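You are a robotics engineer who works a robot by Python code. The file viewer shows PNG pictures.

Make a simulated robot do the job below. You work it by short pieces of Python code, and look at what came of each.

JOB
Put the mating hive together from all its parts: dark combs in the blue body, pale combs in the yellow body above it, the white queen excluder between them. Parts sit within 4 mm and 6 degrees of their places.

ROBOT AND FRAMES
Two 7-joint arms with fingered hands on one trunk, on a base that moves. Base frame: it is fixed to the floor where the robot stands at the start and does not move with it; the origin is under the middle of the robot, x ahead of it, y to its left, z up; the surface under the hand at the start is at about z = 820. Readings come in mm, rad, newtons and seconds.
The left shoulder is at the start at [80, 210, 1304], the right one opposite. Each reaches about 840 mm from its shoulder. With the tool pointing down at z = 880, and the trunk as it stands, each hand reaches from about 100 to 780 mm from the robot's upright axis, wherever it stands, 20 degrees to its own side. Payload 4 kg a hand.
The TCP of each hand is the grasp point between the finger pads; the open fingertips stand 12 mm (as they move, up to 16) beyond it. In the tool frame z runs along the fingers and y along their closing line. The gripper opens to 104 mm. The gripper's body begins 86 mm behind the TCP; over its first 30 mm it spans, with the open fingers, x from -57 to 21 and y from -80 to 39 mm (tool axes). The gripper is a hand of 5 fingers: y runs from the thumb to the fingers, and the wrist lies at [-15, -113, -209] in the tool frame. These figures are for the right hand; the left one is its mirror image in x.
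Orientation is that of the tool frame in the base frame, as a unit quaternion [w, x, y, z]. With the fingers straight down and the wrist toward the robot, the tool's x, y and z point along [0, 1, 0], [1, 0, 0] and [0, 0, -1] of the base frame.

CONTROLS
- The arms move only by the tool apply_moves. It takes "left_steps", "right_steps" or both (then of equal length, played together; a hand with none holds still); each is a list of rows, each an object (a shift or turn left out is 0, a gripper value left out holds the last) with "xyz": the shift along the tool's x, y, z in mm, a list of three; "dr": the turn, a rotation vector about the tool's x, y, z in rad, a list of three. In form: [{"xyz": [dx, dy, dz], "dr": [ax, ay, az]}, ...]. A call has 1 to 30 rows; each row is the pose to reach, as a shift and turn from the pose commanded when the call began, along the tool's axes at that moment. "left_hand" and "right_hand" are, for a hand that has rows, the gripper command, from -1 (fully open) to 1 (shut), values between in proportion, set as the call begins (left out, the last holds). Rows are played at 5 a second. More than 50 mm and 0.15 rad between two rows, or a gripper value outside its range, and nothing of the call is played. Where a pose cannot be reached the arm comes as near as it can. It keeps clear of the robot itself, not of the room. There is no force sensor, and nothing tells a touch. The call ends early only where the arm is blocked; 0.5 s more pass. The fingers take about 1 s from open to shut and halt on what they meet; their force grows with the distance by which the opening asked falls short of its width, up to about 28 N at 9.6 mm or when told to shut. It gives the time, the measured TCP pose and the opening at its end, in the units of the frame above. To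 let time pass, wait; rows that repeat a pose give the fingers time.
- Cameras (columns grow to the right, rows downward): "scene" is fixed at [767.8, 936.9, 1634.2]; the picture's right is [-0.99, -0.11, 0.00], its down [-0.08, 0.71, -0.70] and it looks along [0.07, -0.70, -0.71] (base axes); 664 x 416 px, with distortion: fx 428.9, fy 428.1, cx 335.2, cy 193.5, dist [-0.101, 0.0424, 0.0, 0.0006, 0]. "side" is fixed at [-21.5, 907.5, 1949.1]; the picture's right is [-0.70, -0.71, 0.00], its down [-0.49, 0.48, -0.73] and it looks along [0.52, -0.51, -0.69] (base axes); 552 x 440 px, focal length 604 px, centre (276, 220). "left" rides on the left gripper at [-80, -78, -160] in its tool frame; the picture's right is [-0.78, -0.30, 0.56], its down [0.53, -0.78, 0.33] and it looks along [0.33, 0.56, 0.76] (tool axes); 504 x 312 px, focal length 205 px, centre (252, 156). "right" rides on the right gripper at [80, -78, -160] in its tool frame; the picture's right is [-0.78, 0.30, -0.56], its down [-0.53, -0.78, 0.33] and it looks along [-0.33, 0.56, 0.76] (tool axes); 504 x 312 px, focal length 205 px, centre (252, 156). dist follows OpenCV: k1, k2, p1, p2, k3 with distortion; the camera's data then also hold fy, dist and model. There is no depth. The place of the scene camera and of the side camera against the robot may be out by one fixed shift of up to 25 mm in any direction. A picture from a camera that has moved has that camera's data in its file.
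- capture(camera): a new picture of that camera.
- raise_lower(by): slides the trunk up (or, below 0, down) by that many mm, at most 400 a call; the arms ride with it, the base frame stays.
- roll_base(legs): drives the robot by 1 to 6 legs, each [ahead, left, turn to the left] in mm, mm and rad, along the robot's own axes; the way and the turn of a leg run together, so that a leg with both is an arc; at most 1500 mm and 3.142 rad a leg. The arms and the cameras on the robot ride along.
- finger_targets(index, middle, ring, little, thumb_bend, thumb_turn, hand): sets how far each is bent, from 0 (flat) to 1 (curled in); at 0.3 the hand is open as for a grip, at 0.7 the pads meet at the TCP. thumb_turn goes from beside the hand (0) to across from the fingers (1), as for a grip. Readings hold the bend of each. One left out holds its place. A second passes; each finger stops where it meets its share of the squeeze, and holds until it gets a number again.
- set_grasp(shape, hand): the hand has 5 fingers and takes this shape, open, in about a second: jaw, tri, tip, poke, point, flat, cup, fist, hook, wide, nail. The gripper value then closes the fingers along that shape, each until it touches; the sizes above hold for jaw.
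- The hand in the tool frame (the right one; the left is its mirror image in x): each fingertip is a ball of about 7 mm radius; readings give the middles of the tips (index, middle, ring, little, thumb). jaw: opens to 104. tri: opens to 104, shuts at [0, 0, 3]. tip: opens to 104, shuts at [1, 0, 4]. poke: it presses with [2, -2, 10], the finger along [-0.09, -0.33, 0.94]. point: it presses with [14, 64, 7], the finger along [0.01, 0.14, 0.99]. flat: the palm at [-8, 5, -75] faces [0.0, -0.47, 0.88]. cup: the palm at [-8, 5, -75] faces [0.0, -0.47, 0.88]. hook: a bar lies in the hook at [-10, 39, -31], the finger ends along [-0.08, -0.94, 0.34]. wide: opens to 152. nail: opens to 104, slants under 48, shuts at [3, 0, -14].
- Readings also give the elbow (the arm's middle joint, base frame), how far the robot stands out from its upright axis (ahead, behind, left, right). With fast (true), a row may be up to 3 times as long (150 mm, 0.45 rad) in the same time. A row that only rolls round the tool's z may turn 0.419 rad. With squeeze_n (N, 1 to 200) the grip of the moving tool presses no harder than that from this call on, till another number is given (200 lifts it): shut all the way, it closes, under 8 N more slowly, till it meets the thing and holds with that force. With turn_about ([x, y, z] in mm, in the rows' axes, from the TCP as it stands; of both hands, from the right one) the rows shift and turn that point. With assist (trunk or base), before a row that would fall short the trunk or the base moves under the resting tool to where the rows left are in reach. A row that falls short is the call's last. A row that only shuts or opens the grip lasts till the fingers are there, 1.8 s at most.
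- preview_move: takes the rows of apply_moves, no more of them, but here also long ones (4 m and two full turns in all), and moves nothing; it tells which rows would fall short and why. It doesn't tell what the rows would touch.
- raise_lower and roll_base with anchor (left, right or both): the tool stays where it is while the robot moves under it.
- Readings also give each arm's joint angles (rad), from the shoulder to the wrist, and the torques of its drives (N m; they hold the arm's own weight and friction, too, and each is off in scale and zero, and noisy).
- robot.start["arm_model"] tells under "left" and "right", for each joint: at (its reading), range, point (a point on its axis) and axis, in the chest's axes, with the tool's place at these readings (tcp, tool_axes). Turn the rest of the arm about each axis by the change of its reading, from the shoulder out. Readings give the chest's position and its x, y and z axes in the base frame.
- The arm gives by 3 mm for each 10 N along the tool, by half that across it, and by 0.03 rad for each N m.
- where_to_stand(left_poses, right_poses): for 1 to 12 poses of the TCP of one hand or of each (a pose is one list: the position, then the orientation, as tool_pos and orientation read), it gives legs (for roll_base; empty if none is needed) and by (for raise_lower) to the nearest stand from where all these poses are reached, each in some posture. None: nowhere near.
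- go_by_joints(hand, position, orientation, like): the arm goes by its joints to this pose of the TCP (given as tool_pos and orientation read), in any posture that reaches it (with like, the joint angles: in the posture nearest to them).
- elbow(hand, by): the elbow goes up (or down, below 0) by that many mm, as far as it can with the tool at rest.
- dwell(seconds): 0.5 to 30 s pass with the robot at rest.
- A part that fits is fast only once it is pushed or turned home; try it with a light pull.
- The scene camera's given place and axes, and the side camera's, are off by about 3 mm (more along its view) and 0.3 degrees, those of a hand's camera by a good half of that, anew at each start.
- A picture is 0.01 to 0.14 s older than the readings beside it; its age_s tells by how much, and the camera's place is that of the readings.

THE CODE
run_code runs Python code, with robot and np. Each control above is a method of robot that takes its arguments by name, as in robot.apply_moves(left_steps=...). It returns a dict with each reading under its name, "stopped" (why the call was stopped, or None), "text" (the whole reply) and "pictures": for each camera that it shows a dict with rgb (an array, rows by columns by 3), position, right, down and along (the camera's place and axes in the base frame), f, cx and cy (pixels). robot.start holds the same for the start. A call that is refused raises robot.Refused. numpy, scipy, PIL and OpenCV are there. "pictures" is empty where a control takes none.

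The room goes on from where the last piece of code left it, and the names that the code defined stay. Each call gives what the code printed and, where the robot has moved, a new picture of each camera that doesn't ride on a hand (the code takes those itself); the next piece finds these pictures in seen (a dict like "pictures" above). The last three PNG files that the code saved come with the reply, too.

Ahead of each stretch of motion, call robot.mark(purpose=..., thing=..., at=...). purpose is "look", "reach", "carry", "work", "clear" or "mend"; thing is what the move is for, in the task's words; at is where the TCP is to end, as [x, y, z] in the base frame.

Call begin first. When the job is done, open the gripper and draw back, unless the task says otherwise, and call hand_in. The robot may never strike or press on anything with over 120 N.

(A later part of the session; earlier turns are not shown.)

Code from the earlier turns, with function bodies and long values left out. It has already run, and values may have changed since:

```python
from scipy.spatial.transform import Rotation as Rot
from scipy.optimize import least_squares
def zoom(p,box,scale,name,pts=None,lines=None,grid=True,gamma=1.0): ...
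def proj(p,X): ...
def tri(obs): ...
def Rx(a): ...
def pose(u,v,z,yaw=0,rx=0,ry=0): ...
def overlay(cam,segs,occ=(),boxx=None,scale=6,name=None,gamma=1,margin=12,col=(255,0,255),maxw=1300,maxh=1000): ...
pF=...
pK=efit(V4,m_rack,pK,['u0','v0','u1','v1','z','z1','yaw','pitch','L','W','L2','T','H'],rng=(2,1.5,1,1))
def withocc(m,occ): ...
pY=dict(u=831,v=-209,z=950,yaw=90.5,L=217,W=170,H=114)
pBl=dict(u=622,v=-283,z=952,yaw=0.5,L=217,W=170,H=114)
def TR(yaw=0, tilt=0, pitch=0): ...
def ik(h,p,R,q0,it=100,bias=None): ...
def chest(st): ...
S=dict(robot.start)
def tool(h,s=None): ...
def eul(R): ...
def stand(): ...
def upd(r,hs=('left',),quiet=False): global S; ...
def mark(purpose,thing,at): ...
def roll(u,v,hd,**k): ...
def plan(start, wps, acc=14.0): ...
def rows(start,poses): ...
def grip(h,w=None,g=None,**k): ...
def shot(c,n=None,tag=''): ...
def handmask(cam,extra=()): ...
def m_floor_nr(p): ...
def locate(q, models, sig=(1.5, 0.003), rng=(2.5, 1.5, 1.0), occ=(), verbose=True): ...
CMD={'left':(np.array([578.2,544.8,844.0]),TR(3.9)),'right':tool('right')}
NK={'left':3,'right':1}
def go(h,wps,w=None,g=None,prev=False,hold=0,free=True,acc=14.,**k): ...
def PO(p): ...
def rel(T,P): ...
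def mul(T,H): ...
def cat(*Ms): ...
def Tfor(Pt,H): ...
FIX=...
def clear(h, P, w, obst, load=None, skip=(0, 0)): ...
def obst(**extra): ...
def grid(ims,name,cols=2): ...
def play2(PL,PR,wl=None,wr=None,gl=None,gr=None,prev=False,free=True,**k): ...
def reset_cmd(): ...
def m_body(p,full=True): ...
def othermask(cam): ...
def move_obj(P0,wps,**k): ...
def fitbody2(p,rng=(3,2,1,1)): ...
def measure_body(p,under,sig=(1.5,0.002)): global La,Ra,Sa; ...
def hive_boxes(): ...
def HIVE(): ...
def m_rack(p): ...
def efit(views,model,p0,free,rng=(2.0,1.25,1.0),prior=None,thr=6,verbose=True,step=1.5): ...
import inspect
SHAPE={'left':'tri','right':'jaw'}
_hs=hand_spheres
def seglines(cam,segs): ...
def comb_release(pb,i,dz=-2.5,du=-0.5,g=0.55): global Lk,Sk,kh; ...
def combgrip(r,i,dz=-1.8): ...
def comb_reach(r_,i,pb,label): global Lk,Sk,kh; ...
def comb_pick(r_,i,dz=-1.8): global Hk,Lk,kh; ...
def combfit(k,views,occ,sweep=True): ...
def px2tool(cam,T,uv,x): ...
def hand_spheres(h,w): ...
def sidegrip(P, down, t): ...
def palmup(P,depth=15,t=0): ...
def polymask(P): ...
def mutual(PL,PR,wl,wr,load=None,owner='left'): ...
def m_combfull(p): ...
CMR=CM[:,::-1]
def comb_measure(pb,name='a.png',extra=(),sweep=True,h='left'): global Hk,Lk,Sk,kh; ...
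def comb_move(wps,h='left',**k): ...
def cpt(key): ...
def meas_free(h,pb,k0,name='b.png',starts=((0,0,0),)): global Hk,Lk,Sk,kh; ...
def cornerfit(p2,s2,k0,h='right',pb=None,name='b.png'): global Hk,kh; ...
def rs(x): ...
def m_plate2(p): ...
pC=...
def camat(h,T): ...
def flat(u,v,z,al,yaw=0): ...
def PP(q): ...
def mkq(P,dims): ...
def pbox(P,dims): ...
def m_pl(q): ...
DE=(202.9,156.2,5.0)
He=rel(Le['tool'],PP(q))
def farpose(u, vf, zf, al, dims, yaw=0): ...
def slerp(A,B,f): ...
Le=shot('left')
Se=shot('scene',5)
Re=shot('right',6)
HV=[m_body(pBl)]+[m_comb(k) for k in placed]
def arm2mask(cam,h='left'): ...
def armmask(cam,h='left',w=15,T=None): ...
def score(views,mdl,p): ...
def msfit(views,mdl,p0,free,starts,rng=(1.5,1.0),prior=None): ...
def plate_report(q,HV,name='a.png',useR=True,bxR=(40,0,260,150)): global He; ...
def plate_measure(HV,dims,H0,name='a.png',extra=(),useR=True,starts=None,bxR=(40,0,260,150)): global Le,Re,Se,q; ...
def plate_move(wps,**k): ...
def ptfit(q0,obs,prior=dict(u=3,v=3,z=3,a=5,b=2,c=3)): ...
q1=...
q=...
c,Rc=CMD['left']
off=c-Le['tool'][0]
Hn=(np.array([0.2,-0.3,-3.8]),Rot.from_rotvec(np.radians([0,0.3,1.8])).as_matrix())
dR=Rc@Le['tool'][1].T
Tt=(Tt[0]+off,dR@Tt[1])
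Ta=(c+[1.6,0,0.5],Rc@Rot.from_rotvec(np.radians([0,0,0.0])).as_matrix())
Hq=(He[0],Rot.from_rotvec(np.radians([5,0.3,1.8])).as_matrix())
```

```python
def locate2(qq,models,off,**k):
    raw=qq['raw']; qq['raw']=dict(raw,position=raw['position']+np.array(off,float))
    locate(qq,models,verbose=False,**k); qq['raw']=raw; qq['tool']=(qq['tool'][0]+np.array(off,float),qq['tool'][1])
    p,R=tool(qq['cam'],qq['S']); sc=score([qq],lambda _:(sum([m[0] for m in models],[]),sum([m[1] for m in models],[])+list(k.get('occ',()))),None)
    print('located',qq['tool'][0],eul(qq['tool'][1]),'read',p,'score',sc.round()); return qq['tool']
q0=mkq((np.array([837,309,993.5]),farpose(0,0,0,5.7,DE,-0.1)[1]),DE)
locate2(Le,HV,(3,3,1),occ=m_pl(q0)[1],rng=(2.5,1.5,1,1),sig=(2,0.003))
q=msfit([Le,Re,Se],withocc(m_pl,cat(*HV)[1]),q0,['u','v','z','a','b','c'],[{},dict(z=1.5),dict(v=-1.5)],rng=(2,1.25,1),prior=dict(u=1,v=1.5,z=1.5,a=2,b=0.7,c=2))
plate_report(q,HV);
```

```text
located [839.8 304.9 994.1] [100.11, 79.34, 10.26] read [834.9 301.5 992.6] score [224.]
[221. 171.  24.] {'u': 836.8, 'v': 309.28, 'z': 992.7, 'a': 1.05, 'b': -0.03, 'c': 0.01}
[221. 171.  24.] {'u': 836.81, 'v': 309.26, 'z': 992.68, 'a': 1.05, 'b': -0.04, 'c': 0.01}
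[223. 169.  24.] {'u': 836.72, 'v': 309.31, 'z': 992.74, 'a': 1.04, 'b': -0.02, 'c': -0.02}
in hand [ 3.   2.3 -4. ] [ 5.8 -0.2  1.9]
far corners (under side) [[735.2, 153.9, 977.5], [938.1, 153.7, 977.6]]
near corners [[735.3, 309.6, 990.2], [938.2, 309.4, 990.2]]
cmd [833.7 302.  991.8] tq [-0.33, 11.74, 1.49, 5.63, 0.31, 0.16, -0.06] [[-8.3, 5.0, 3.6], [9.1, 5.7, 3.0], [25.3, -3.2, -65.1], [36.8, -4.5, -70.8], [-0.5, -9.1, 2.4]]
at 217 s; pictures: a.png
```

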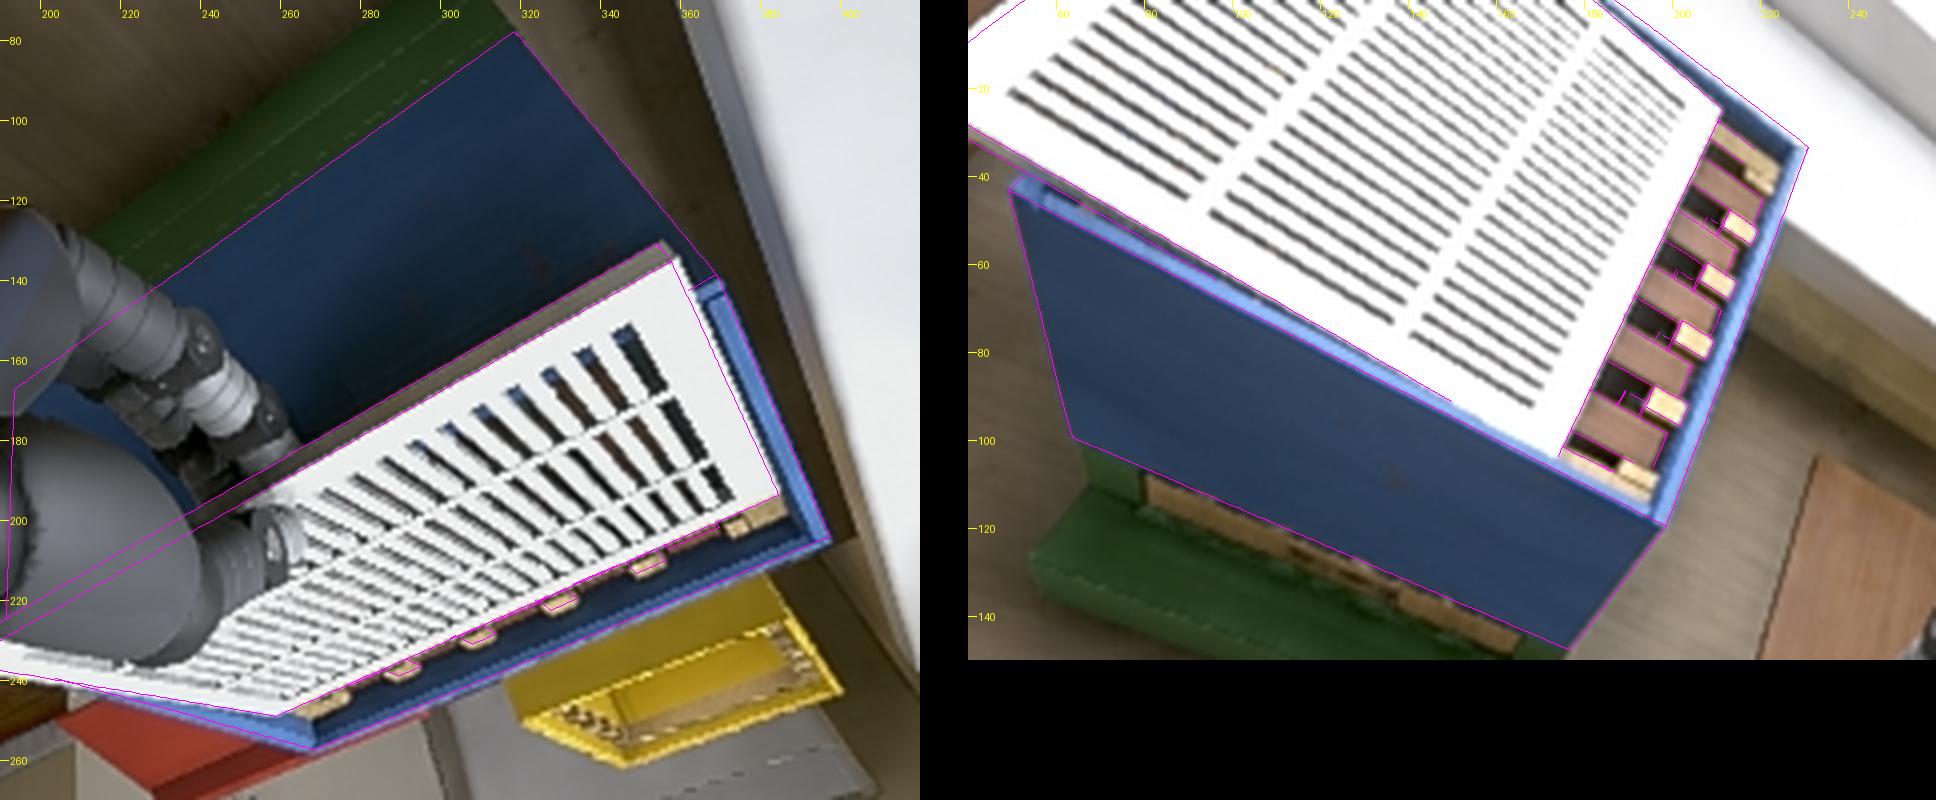

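```python
mark('work','white queen excluder',[837,296,965]); r=grip('left',g=0.05)
Le=shot('left'); Le['mask']=handmask('left'); Re=shot('right',6); Re['mask']=CMR|armmask(Re,'left',46); locate(Re,HV+[m_floor_nr(pF)],occ=m_pl(q)[1],rng=(3,2,1,1))
locate2(Le,HV,(3,3,1),occ=m_pl(q0)[1],rng=(2.5,1.5,1,1),sig=(2,0.003))
q=msfit([Le,Re],withocc(m_pl,cat(*HV)[1]),q0,['u','v','z','a','b','c'],[{},dict(z=1.5),dict(v=-1.5)],rng=(2,1.25,1),prior=dict(u=1,v=1.5,z=1.5,a=2,b=0.7,c=2))
plate_report(q,HV);
```

```text
t=218.2 left [834.3 302.1 990.2] ypr [99.95, 79.11, 10.02] w 48.7 elbow [ 526.1  525.8 1088. ] chest z 1303.6
[[-8.8, 31.3, 3.8], [9.0, 31.3, 4.6], [25.5, -6.9, -55.9], [36.0, -8.4, -62.7], [0.2, -33.1, 3.3]]
located tool [ 614.2   68.2 1075.6] [-9.72, -0.18, -0.18] read [ 612.8   69.2 1073.9] [-9.78, -0.29, -0.18] n 701 med 0.24
located [838.4 303.4 989.5] [99.63, 79.15, 9.72] read [834.3 302.1 990.2] score [224.]
[209. 162.] {'u': 838.0, 'v': 308.35, 'z': 991.54, 'a': 0.65, 'b': -0.06, 'c': 0.21}
[209. 162.] {'u': 838.0, 'v': 308.36, 'z': 991.55, 'a': 0.65, 'b': -0.07, 'c': 0.21}
[209. 162.] {'u': 837.99, 'v': 308.37, 'z': 991.56, 'a': 0.65, 'b': -0.07, 'c': 0.21}
in hand [ 0.4 -1.1 -5.2] [ 5.7 -0.1  2. ]
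far corners (under side) [[736.5, 153.1, 974.9], [939.4, 152.9, 975.7]]
near corners [[736.6, 308.7, 988.7], [939.5, 308.5, 989.4]]
cmd [833.7 302.  991.8] tq [-0.05, 13.57, 2.11, 6.84, 0.61, 0.25, -0.02] [[-8.8, 31.3, 3.8], [9.0, 31.3, 4.6], [25.5, -6.9, -55.9], [36.0, -8.4, -62.7], [0.2, -33.1, 3.3]]
at 218 s; pictures: scene, side, a.png
```

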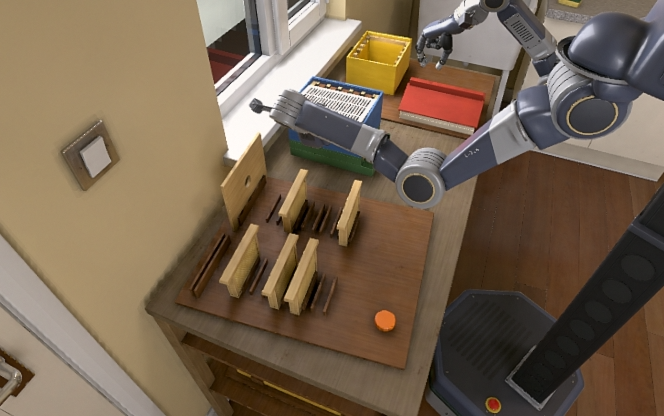

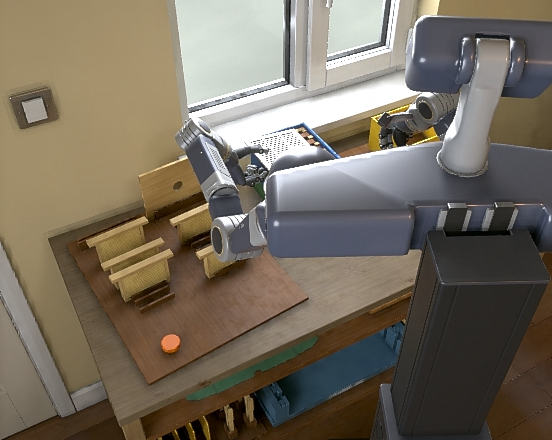

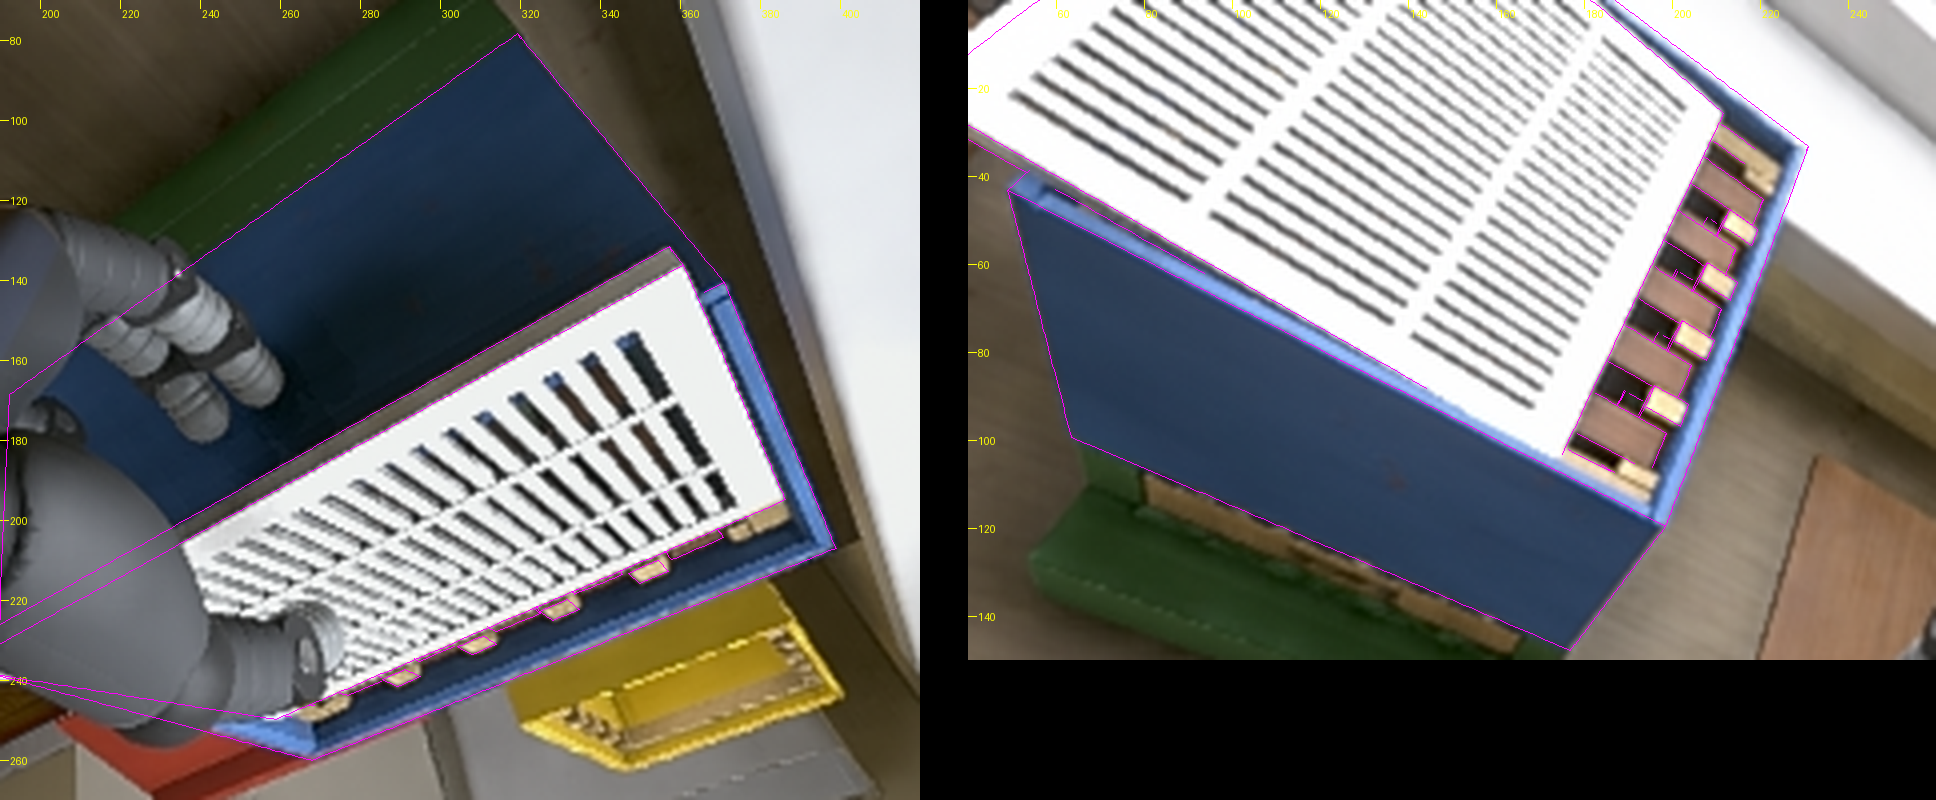

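```python
c,Rc=CMD['left']; tb=np.array(S['left_fingertips'][4]); R15=Rx(np.radians(4.5))@Rc
def thumbat(v,z,R,u=835.5): return (np.array([u,v,z])-R@tb,R)
print(c+Rc@tb)
wp=[(*thumbat(322,1016,slerp(Rc,R15,.6)),14,9),(*thumbat(322,997,R15),10,4),(*thumbat(287.6,997.6,R15),6)]
clear('left',plan(CMD['left'],wp),48,obst(plates=m_plate2(pC)[1],**HIVE()))
r=go('left',wp,free=False); print(S['left_joint torques'],S['left_fingertips'])
Le=shot('left'); Le['mask']=handmask('left'); Re=shot('right',6); Re['mask']=CMR|armmask(Re,'left',46); Se=shot('scene',4)
qf=mkq((np.array([837,279.5,978]),farpose(0,0,0,0,DE,-0.1)[1]),DE); locate(Re,HV+[m_floor_nr(pF)],occ=m_pl(qf)[1],rng=(3,2,1,1))
locate2(Le,HV,(3,2,0),occ=m_pl(qf)[1],rng=(2.5,1.5,1,1),sig=(2,0.003))
M=cat(m_pl(qf),*HV); grid([overlay(Le,*M,boxx=(190,110,440,310),scale=3.8,gamma=.9),overlay(Re,*M,boxx=(40,0,260,150),scale=4.4,gamma=.9)],'a.png')
```

```text
[ 834.6  292.7 1023.7]
10 rows; clearance: {('rack', 'hand'): (35.6, 3), ('blue', 'hand'): (-0.2, 8.5), ('combs', 'hand'): (17.6, 9)}
t=220.6 left [834.7 297.2 969. ] ypr [97.03, 74.8, 6.83] w 48.5 elbow [ 528.9  519.  1086.3] chest z 1303.6
[0.01, 13.87, 1.97, 6.53, 0.56, 0.26, 0.01] [[-8.8, 31.3, 3.8], [9.0, 31.3, 4.6], [25.5, -6.9, -55.9], [36.0, -8.4, -62.7], [0.2, -33.1, 3.3]]
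located tool [ 613.4   68.  1076. ] [-9.61, -0.56, -0.21] read [ 612.8   69.1 1073.9] [-9.78, -0.29, -0.18] n 516 med 0.3
located [838.5 299.6 968.2] [97.19, 74.63, 7.01] read [834.7 297.2 969. ] score [326.]
at 221 s; pictures: scene, side, a.png
```

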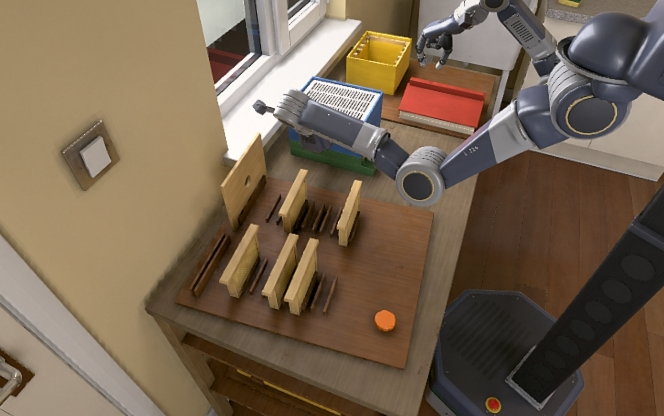

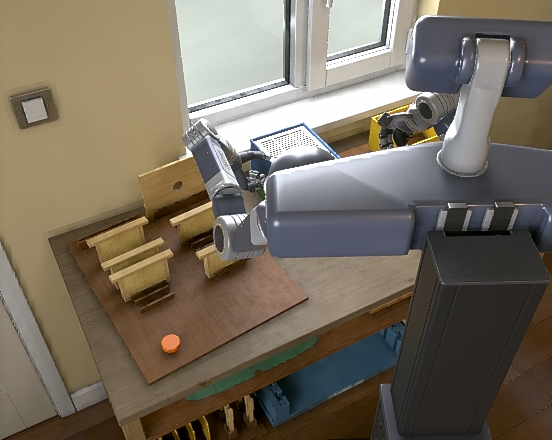

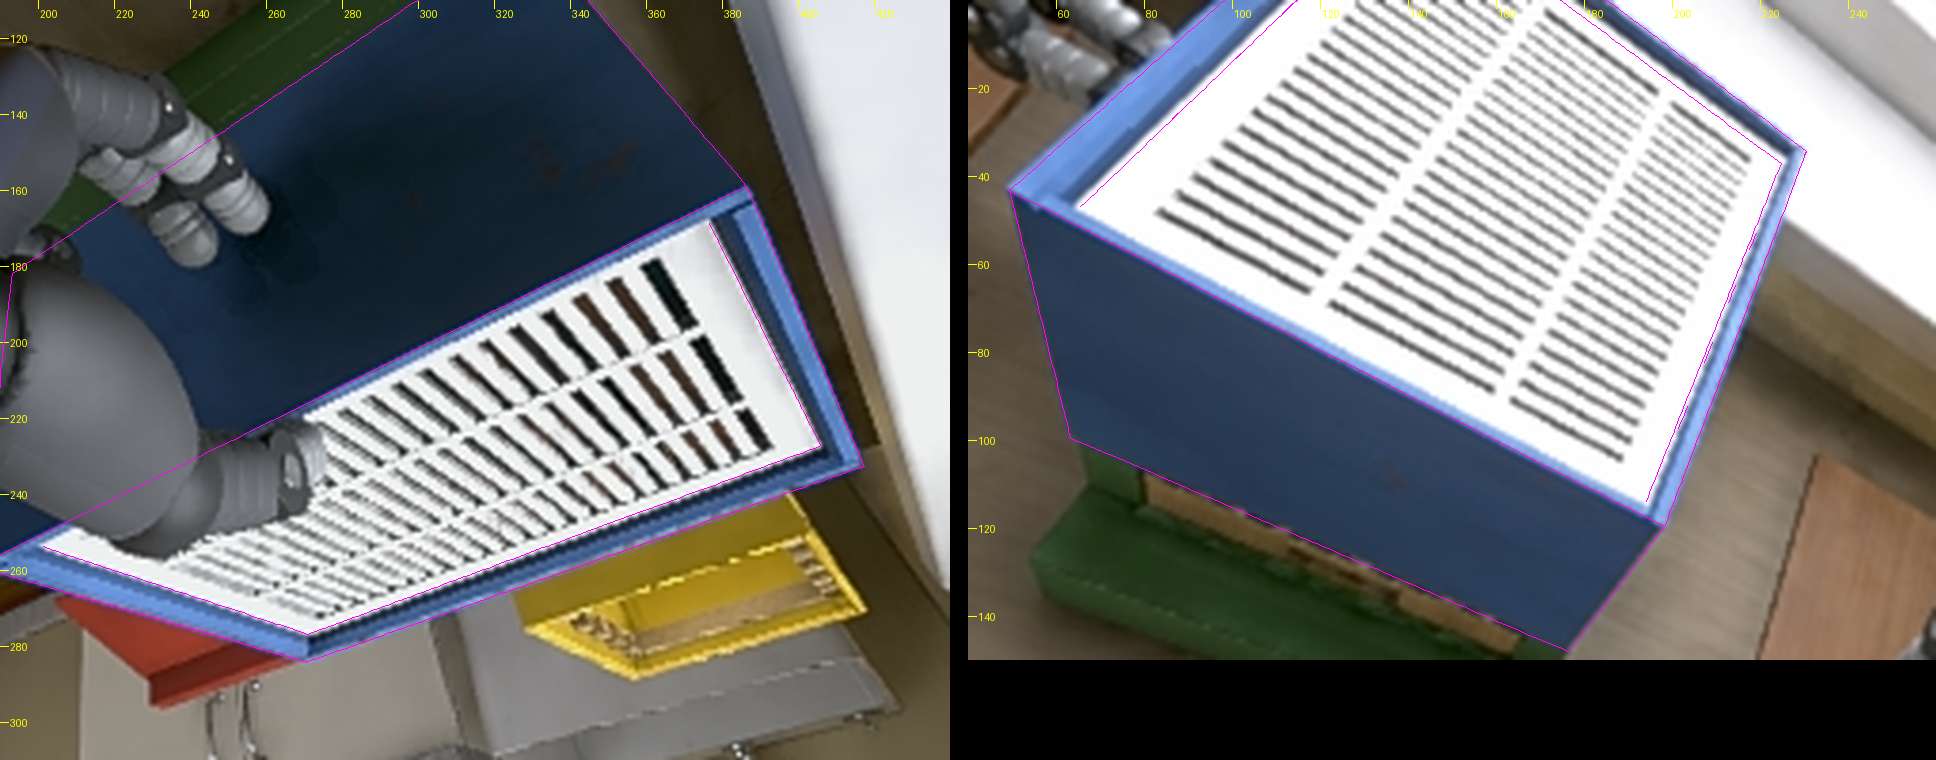

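```python
qE=qf
pY=dict(pBl,u=pY['u'],v=pY['v'],z=pY['z'],yaw=pY['yaw']); print(pY)
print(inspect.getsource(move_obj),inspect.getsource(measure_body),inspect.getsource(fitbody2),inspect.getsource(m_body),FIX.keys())
for k_,bs in FIX.items(): print(k_,[(b[2],b[3]) for b in bs])
print(S['left_joint angles'],S['right_joint angles'],stand())
```

```text
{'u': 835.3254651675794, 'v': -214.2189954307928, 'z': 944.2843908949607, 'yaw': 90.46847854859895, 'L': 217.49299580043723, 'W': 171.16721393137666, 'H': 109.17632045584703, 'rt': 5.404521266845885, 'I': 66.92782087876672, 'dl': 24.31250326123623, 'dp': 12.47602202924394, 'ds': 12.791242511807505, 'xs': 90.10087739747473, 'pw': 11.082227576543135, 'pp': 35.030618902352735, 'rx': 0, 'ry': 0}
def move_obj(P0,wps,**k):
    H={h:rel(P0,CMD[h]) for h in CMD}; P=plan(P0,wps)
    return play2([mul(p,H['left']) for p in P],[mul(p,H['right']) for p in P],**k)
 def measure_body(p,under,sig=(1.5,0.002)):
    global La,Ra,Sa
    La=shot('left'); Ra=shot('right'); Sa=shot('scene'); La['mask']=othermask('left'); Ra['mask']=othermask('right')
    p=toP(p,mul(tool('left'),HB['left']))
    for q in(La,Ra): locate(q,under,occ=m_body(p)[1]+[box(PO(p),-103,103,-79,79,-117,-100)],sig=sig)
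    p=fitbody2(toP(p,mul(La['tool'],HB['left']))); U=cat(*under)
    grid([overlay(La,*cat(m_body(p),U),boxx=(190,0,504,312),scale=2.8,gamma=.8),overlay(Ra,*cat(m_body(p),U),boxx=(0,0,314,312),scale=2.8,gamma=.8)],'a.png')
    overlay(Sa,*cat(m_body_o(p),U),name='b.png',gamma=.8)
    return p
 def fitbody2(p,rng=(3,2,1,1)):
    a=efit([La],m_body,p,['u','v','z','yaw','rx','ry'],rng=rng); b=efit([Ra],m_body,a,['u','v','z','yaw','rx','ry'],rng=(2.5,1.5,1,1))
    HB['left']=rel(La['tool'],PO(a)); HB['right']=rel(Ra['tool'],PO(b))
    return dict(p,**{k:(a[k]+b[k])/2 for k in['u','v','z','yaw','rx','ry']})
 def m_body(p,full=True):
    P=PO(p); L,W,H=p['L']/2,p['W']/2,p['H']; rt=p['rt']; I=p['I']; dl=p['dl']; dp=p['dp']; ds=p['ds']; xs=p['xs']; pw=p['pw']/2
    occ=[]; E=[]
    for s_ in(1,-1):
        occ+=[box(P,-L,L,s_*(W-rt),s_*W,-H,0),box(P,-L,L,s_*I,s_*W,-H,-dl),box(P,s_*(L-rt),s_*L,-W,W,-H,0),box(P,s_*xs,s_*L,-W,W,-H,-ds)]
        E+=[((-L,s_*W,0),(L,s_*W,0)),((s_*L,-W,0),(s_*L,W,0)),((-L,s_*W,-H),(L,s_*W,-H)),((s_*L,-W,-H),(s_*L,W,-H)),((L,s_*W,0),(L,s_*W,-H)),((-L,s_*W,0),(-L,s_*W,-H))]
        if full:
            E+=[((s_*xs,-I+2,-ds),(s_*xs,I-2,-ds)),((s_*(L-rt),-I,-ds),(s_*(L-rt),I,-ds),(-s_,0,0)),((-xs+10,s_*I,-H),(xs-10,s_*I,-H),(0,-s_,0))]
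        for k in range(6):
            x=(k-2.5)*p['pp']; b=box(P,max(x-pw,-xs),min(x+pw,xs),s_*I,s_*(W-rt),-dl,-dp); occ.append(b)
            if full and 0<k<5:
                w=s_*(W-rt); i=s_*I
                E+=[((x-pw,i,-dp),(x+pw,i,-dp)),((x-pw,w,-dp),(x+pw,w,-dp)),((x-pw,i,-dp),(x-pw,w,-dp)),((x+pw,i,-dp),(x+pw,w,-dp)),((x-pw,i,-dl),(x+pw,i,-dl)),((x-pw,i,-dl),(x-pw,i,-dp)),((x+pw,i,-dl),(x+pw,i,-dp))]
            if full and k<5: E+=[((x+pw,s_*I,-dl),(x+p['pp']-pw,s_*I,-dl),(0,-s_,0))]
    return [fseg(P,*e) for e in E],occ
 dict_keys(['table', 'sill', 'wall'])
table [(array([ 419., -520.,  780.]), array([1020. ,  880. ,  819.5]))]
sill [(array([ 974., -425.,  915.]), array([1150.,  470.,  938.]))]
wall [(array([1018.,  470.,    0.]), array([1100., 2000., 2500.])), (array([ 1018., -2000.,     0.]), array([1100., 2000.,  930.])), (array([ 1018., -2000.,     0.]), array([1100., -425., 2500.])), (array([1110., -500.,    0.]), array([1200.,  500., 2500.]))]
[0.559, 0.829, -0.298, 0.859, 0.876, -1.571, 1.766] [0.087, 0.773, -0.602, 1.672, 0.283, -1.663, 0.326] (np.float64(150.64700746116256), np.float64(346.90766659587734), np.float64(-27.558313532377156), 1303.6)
at 221 s; pictures: none, as the robot has not moved
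```

```python
import itertools
SHAPE0=dict(SHAPE)
def armik(h,st,T,q0):
    c,Rc=chest(st); q_,e,er,pts=ik(h,Rc.T@(T[0]-c),Rc.T@T[1],q0,it=60); return q_,e+200*er,pts@Rc.T+c
def armspheres(h,T,pts,w=44):
    Sp=_hs(h,w); A=np.c_[Sp[:,:3]@T[1].T+T[0],Sp[:,3]]
    return np.r_[A,np.c_[np.linspace(pts[3],pts[5],8),np.full(8,48)],np.c_[np.linspace(pts[1],pts[3],6),np.full(6,58)]]
def evalpose(st,B,G,q0):
    out={}; sp={}
    for h in G:
        T=mul(B,G[h]); q_,e,pts=armik(h,st,T,q0[h]); out[h]=(q_,e,np.linalg.norm(pts[5]-pts[1])); sp[h]=armspheres(h,T,pts)
    a,b=sp['left'],sp['right']; d=(np.linalg.norm(a[:,None,:3]-b[None,:,:3],axis=2)-a[:,3:]-b[:,3][None]).min()
    return out,d
B0=pose(pY['u'],pY['v'],pY['z'],pY['yaw']-180); B1=pose(837,201.8,1097,0)
def wd(st,h,T):
    c,Rc=chest(st); return np.linalg.norm(T[0]+T[1]@[15 if h=='left' else -15,-113,-209]-(c+Rc@[80,210 if h=='left' else -210,0]))
def best_stand(B,G,z):
    return min((max(wd((156,v,hd,z),h,mul(B,G[h])) for h in G),v,hd) for v in range(-300,420,10) for hd in range(-50,55,5))
q0=dict(left=np.array([0.6,0.7,-0.6,1.2,0.5,-1.4,-0.8]),right=np.array([0.0,0.8,-0.6,1.2,0.4,-1.4,0.3]))
opts={'3':lambda tl,tr:dict(left=(np.array([-99.5,10,-35.]),TR(0,tl)),right=(np.array([30,-76.3,-35.]),TR(90,tr))),
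      '7':lambda tl,tr:dict(left=(np.array([-99.5,10,-35.]),TR(0,tl)),right=(np.array([99.5,-25,-35.]),TR(0,tr)))}
for n,tls,trs in[('3',(10,20),(-10,-20)),('7',(10,20),(10,20))]:
    for tl,tr in itertools.product(tls,trs):
        G=opts[n](tl,tr); line='%s %d %d'%(n,tl,tr)
        for B,z in((B0,1303),(B1,1303)):
            d,v,hd=best_stand(B,G,z); o,dd=evalpose((156,v,hd,z),B,G,q0)
            line+='\n   d%.0f v%d hd%d room %.0f L%s R%s e%.1f'%(d,v,hd,dd,o['left'][0].round(1).tolist(),o['right'][0].round(1).tolist(),o['left'][1]+o['right'][1])
        print(line)
```

```text
3 10 -10
   d542 v-70 hd-25 room 61 L[0.5, 0.9, -0.7, 0.7, 1.1, -1.2, -1.4] R[-0.3, 0.9, -0.7, 0.8, 0.2, -1.0, 0.4] e0.0
   d518 v90 hd30 room 61 L[-0.4, 1.2, -0.8, 0.9, 0.3, -1.4, 0.5] R[0.7, 1.2, -0.8, 0.9, 1.3, -1.4, -1.2] e0.0
3 10 -20
   d546 v-50 hd-25 room 55 L[0.4, 0.9, -0.6, 0.7, 1.1, -1.2, -1.4] R[-0.3, 0.9, -0.8, 0.7, 0.0, -1.0, 0.4] e0.0
   d499 v80 hd25 room 55 L[-0.3, 1.1, -0.8, 1.1, 0.3, -1.4, 0.5] R[0.6, 1.1, -0.8, 1.0, 1.2, -1.3, -1.2] e0.0
3 20 -10
   d525 v-80 hd-20 room 59 L[0.4, 0.8, -0.7, 0.9, 1.0, -1.1, -1.4] R[-0.2, 0.9, -0.7, 0.9, 0.1, -1.1, 0.4] e0.0
   d522 v60 hd30 room 59 L[-0.5, 1.1, -0.8, 0.9, 0.1, -1.4, 0.4] R[0.7, 1.2, -0.8, 0.9, 1.3, -1.4, -1.1] e0.0
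3 20 -20
   d529 v-60 hd-20 room 41 L[0.4, 0.8, -0.7, 0.8, 1.0, -1.0, -1.4] R[-0.2, 0.9, -0.8, 0.8, -0.0, -1.1, 0.5] e0.0
   d503 v60 hd25 room 41 L[-0.4, 1.1, -0.8, 1.0, 0.1, -1.5, 0.4] R[0.6, 1.1, -0.8, 1.0, 1.1, -1.3, -1.1] e0.0
7 10 10
   d595 v-60 hd-10 room 79 L[-0.0, 1.2, -0.5, 0.1, 1.1, -1.1, -1.6] R[-0.3, 1.2, -0.4, 0.1, -0.3, -1.3, 2.0] e0.6
   d520 v100 hd30 room -5 L[-0.5, 1.2, -0.8, 0.9, 0.3, -1.4, 0.5] R[0.4, 1.1, -0.4, 0.9, 0.2, -1.3, 0.6] e0.0
7 10 20
   d582 v-130 hd-10 room 91 L[0.2, 1.1, -0.5, 0.3, 1.1, -1.2, -1.6] R[-0.4, 1.0, -0.2, 0.4, -0.6, -1.4, 2.1] e0.1
   d516 v80 hd30 room 20 L[-0.4, 1.1, -0.8, 0.9, 0.3, -1.4, 0.4] R[0.4, 1.0, -0.4, 0.9, 0.3, -1.2, 0.6] e0.0
7 20 10
   d579 v-70 hd-5 room 72 L[-0.0, 1.1, -0.6, 0.4, 1.1, -0.9, -1.6] R[-0.2, 1.0, -0.2, 0.4, -0.5, -1.4, 1.9] e0.1
   d526 v80 hd30 room -19 L[-0.5, 1.2, -0.8, 0.9, 0.1, -1.4, 0.4] R[0.3, 1.1, -0.4, 0.9, 0.2, -1.3, 0.6] e0.0
7 20 20
   d566 v-50 hd-10 room 81 L[0.1, 1.0, -0.6, 0.5, 1.1, -1.0, -1.5] R[-0.3, 0.9, -0.1, 0.5, -0.6, -1.3, 2.0] e0.0
   d522 v120 hd25 room -11 L[-0.5, 1.1, -0.7, 0.9, 0.1, -1.5, 0.5] R[0.3, 1.1, -0.4, 0.9, 0.4, -1.2, 0.5] e0.0
at 221 s; pictures: none, as the robot has not moved
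```

```python
GY=dict(left=(np.array([-99.5,8,-35.]),TR(0,10)),right=(np.array([32,-76.3,-35.]),TR(90,-10)))
STA=(152,-60,-27.5); st0=stand(); sh=np.array([st0[0]-STA[0],st0[1]-STA[1],0])
TY={h:mul(B0,GY[h]) for h in GY}; RD={h:(np.array([TY[h][0][0],TY[h][0][1],1045])+sh,TY[h][1]) for h in GY}; print(RD)
CMD['right']=tool('right'); NK['right']=1
cl,Rl=CMD['left']; Rm=TR(0,0)
wl=[(cl+[0,28,22],Rl,22,14),(np.array([838,335,1060.]),slerp(Rl,Rm,0.55),44,40),(np.array([840,325,1075.]),Rm,46,50),(*RD['left'],46)]
wr=[(*RD['right'],30)]
PLp=plan(CMD['left'],wl); PRp=plan(CMD['right'],wr); print(len(PLp),len(PRp)); PRp=[CMD['right']]*(len(PLp)-len(PRp))+PRp
HIVE=lambda: dict(blue=m_body(pBl)[1],combs=hive_boxes(),excl=m_pl(qE)[1],plates=m_plate2(pC)[1])
clear('left',PLp,48,obst(**HIVE()),skip=(1,0)); clear('right',PRp,44,obst(**HIVE())); mutual(PLp,PRp,48,44); play2(PLp,PRp,prev=True);
```

```text
{'left': (array([ 841.2,  292.3, 1045. ]), array([[ 1. ,  0. ,  0.2],
       [ 0. , -1. ,  0. ],
       [ 0.2,  0. , -1. ]])), 'right': (array([ 757.9,  160.1, 1045. ]), array([[-0. ,  1. ,  0. ],
       [ 1. ,  0. , -0.2],
       [-0.2,  0. , -1. ]]))}
30 8
30 rows; clearance: {('blue', 'hand'): (27.1, 1), ('combs', 'hand'): (40.6, 1), ('excl', 'hand'): (37.9, 1)}
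30 rows; clearance: {('blue', 'hand'): (43.1, 29)}
hand-hand [283. 292. 290. 287. 283. 281. 279. 277. 276. 276. 270. 255. 239. 223. 207. 192. 183. 176. 170. 167. 168. 171. 167. 154. 136. 120. 106.  83.  61.
  53.] other hand-load []
30 rows; left hand would fall short: row 15, 16 (row 15: joint 7 at its end (1 is at the shoulder); short by 2.0 mm and 1.03 rad; another posture of the arm reaches the last pose; with assist the robot looks for a place from which the rows are in reach)
left fingertips at the last pose, as now bent (base frame): [[872.0, 24.0, 1040.0], [890.0, 21.0, 1043.0], [905.0, 56.0, 1105.0], [914.0, 54.0, 1113.0], [898.0, 85.0, 1043.0]]
right fingertips at the last pose, as now bent (base frame): [[795.0, -49.0, 1039.0], [790.0, -66.0, 1042.0], [764.0, -64.0, 1104.0], [760.0, -73.0, 1112.0], [755.0, -47.0, 1041.0]]
at 221 s; pictures: scene, side
```

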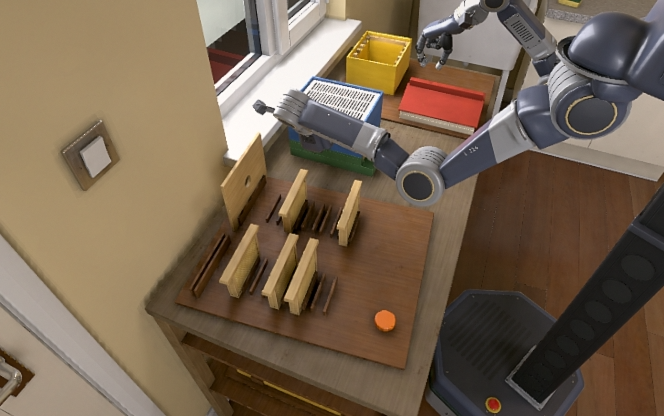

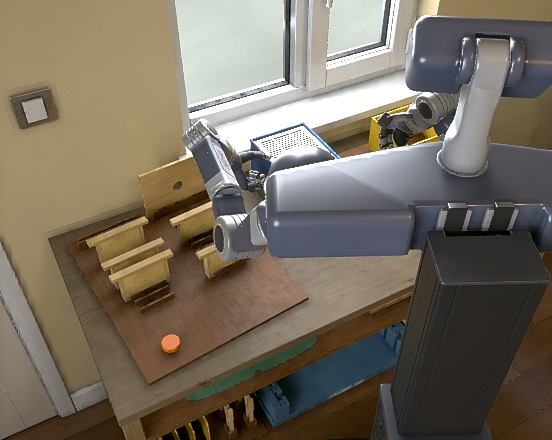

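```python
_rows=rows
def rows(st,P):
    out=_rows(st,P); prev=np.zeros(3)
    for r_ in out:
        v=np.array(r_['dr']); n=np.linalg.norm(v)
        if n>1e-6:
            alt=v*(1-2*np.pi/n)
            if np.linalg.norm(alt-prev)<np.linalg.norm(v-prev): v=alt
        r_['dr']=[float(x) for x in v]; prev=v
    return out
print([round(float(np.linalg.norm(r_['dr'])),2) for r_ in rows(CMD['left'],PLp)])
play2(PLp,PRp,prev=True);
```

```text
[0.0, 0.01, 0.11, 0.24, 0.37, 0.5, 0.63, 0.76, 0.89, 1.02, 1.15, 1.29, 1.42, 1.56, 1.7, 1.83, 1.97, 2.09, 2.19, 2.3, 2.41, 2.53, 2.64, 2.75, 2.87, 2.98, 3.1, 3.19, 3.25, 3.27]
30 rows; every row is in reach
left fingertips at the last pose, as now bent (base frame): [[872.0, 24.0, 1040.0], [890.0, 21.0, 1043.0], [905.0, 56.0, 1105.0], [914.0, 54.0, 1113.0], [898.0, 85.0, 1043.0]]
right fingertips at the last pose, as now bent (base frame): [[795.0, -49.0, 1039.0], [790.0, -66.0, 1042.0], [764.0, -64.0, 1104.0], [760.0, -73.0, 1112.0], [755.0, -47.0, 1041.0]]
at 221 s; pictures: scene, side
```

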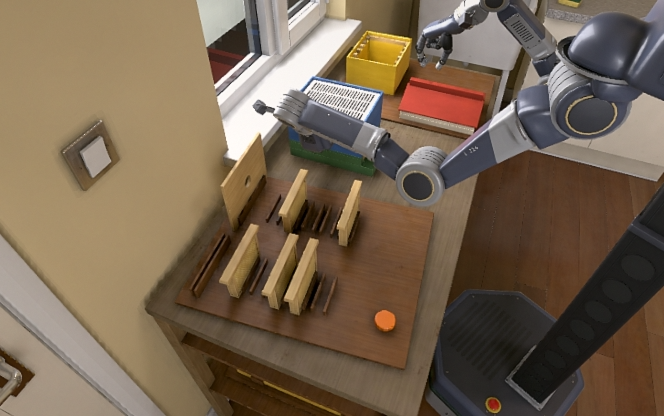

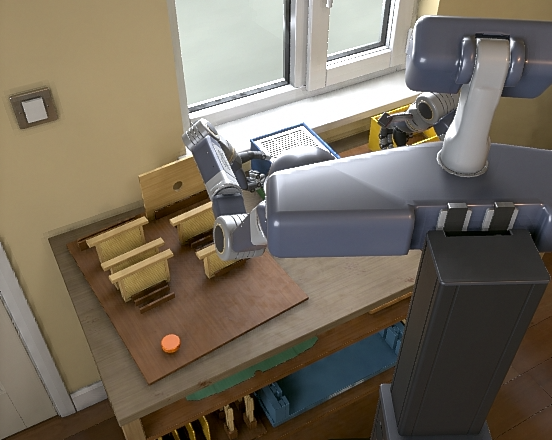

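```python
mark('reach','yellow body',TY['left'][0]); r=play2(PLp,PRp)
if not r.get('stopped'):
    r=roll(*STA); reset_cmd()
La=shot('left'); Ra=shot('right'); Sa=shot('scene'); Sd=shot('side')
grid([overlay(La,*m_body(pY),boxx=(130,0,504,312),scale=2.5,gamma=.8),overlay(Ra,*m_body(pY),boxx=(0,0,374,312),scale=2.5,gamma=.8)],'a.png')
```

```text
t=227.0 left [ 841.5  290.7 1045.2] ypr [-89.42, -0.04, 10.19] w 48.5 elbow [ 579.1  570.8 1171.4] chest z 1303.1
t=227.0 right [ 758.5  159.4 1045.1] ypr [0.15, 0.54, -9.82] w 22.8 elbow [ 384.9   68.9 1157.9] chest z 1303.1
t=229.9 left [ 851.1 -112.4 1046. ] ypr [-89.43, -0.05, 10.08] w 48.5 elbow [ 588.5  171.7 1172.9] chest z 1302.9
t=229.9 right [ 766.7 -243.  1044. ] ypr [-0.24, 0.35, -9.8] w 22.8 elbow [ 388.  -330.6 1156.4] chest z 1302.9
stand [ 159.7  -53.7  -27.8 1302.9]
at 230 s; pictures: scene, side, a.png
```

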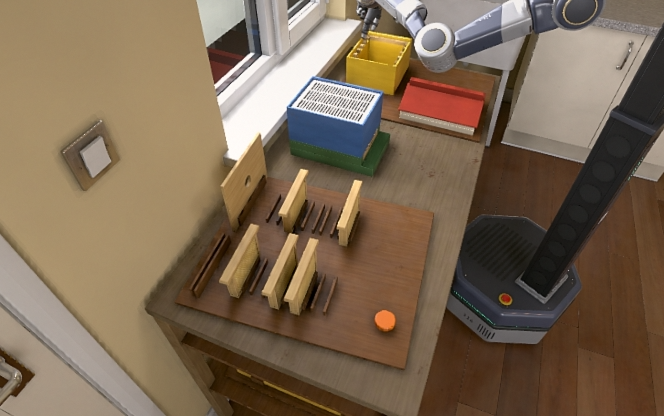

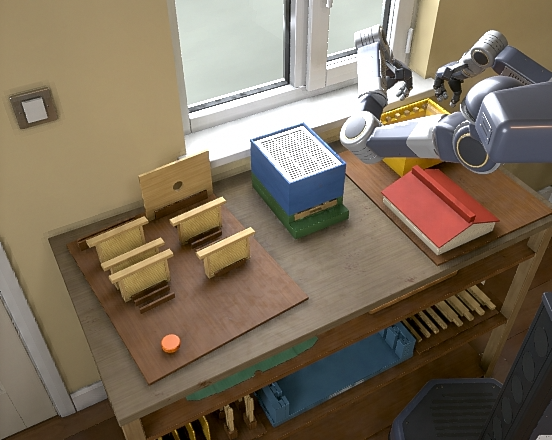

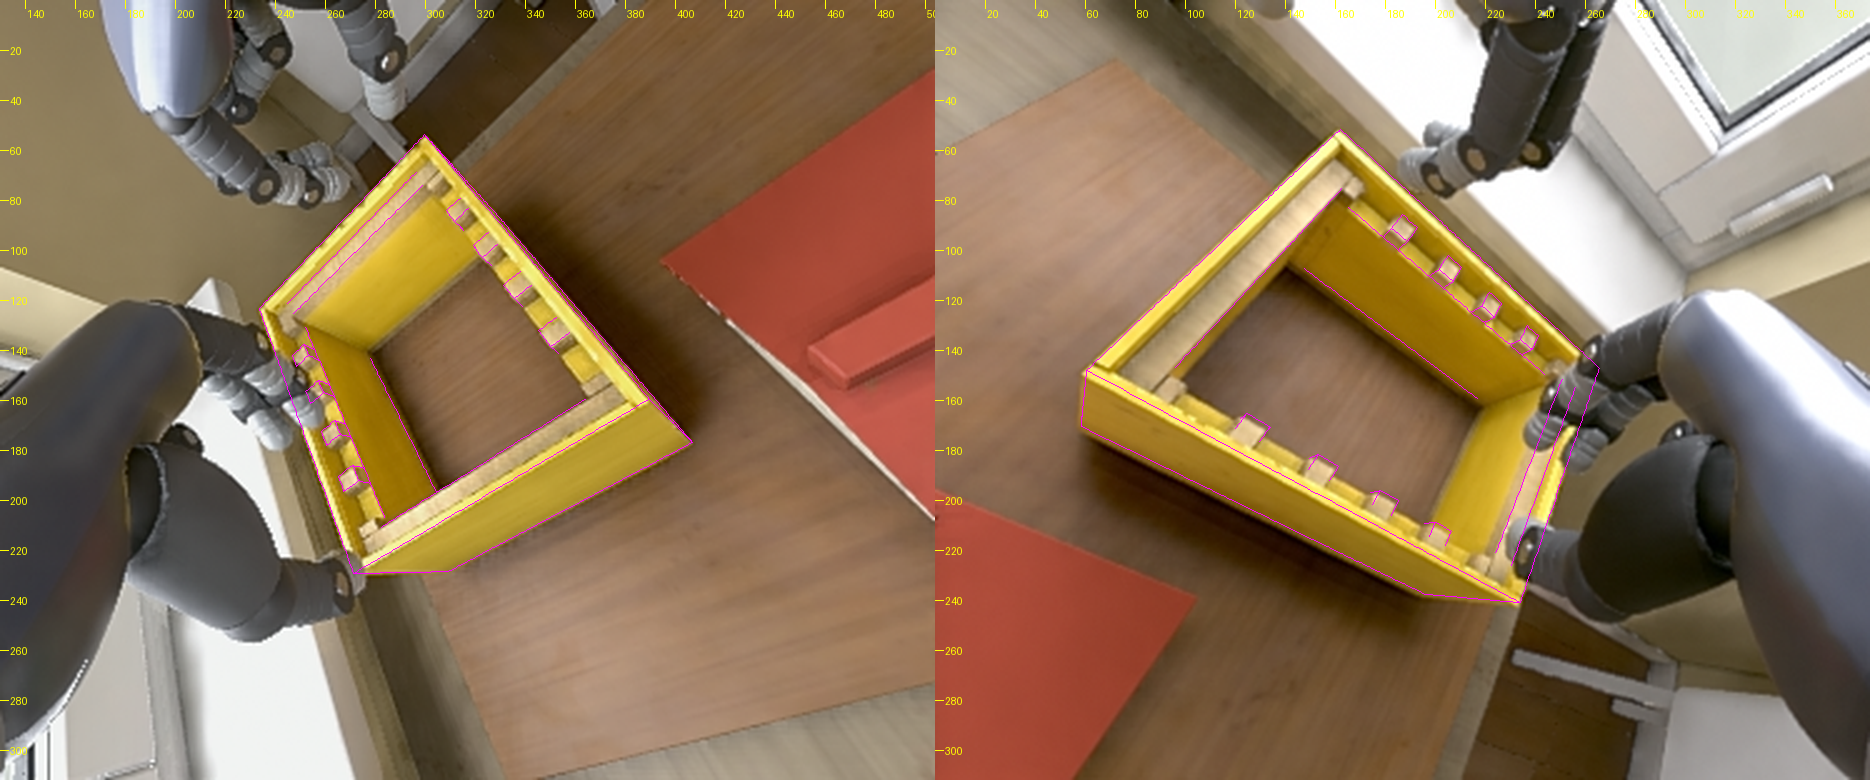

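```python
pY['yaw']=pY['yaw']-180 if pY['yaw']>0 else pY['yaw']
La['mask']=handmask('left')|armmask(La,'right',24); Ra['mask']=handmask('right')|armmask(Ra,'left',48)
pYl=efit([La],m_body,pY,['u','v','z','yaw'],rng=(3,2,1,1)); pYr=efit([Ra],m_body,pY,['u','v','z','yaw'],rng=(3,2,1,1))
for h in('left','right'):
    r=robot.set_grasp(shape='jaw',hand=h); upd(r,(h,)); SHAPE[h]='jaw'
TY={'left':mul(PO(pYl),GY['left']),'right':mul(PO(pYr),GY['right'])}
W={h:[(TY[h][0]+[0,0,62],TY[h][1],18,20),(*TY[h],14)] for h in TY}
P_={h:plan(CMD[h],W[h]) for h in TY}
for h in TY: clear(h,P_[h],44,obst(yellow=m_body(pY)[1],**HIVE()))
mark('reach','yellow body',TY['left'][0]); r=play2(P_['left'],P_['right'],wl=44,wr=44,squeeze_n=200)
La=shot('left'); Ra=shot('right'); La['mask']=othermask('left'); Ra['mask']=othermask('right')
La['mask']=handmask('left')|armmask(La,'right',44); Ra['mask']=handmask('right')|armmask(Ra,'left',44)
pYl=efit([La],m_body,pYl,['u','v','z','yaw'],rng=(3,2,1,1)); pYr=efit([Ra],m_body,pYr,['u','v','z','yaw'],rng=(3,2,1,1))
print(rel(PO(pYl),tool('left'))[0],rel(PO(pYr),tool('right'))[0],S['left_joint torques'],S['right_joint torques'])
grid([overlay(La,*m_body(pYl),boxx=(130,0,504,312),scale=2.5,gamma=.8),overlay(Ra,*m_body(pYr),boxx=(0,0,374,312),scale=2.5,gamma=.8)],'a.png')
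```

```text
{'u': 835.67, 'v': -213.59, 'z': 943.65, 'yaw': -89.59} [(706, 0.1)]
{'u': 832.97, 'v': -213.97, 'z': 944.59, 'yaw': -89.6} [(672, 0.11)]
t=230.8 left [ 851.  -111.4 1044.8] ypr [-89.42, -0.18, 9.97] w 96.4 elbow [ 584.1  169.1 1171.6] chest z 1302.0
t=231.9 right [ 767.1 -242.5 1045.1] ypr [-0.15, 0.36, -9.79] w 96.6 elbow [ 388.  -330.6 1156.4] chest z 1302.0
10 rows; clearance: {('yellow', 'hand'): (11.4, 9)}
10 rows; clearance: {('yellow', 'hand'): (10.2, 8)}
t=235.3 left [ 843.  -114.6  909.6] ypr [-89.44, -0.16, 10.1] w 43.9 elbow [ 557.   157.1 1116.3] chest z 1301.1
t=235.3 right [ 757.  -246.8  908.9] ypr [0.36, 0.01, -10.24] w 44.1 elbow [ 356.8 -322.5 1104.8] chest z 1301.1
{'u': 835.44, 'v': -213.78, 'z': 944.52, 'yaw': -89.63} [(602, 0.14)]
{'u': 833.98, 'v': -214.79, 'z': 944.75, 'yaw': -89.73} [(574, 0.06)]
[-99.2   8.2 -34.9] [ 31.6 -77.1 -35.9] [-0.06, 13.65, 4.26, 5.87, 0.45, 0.46, 0.08] [0.08, 12.26, 1.39, 7.39, -0.44, 0.73, 0.0]
at 235 s; pictures: scene, side, a.png
```

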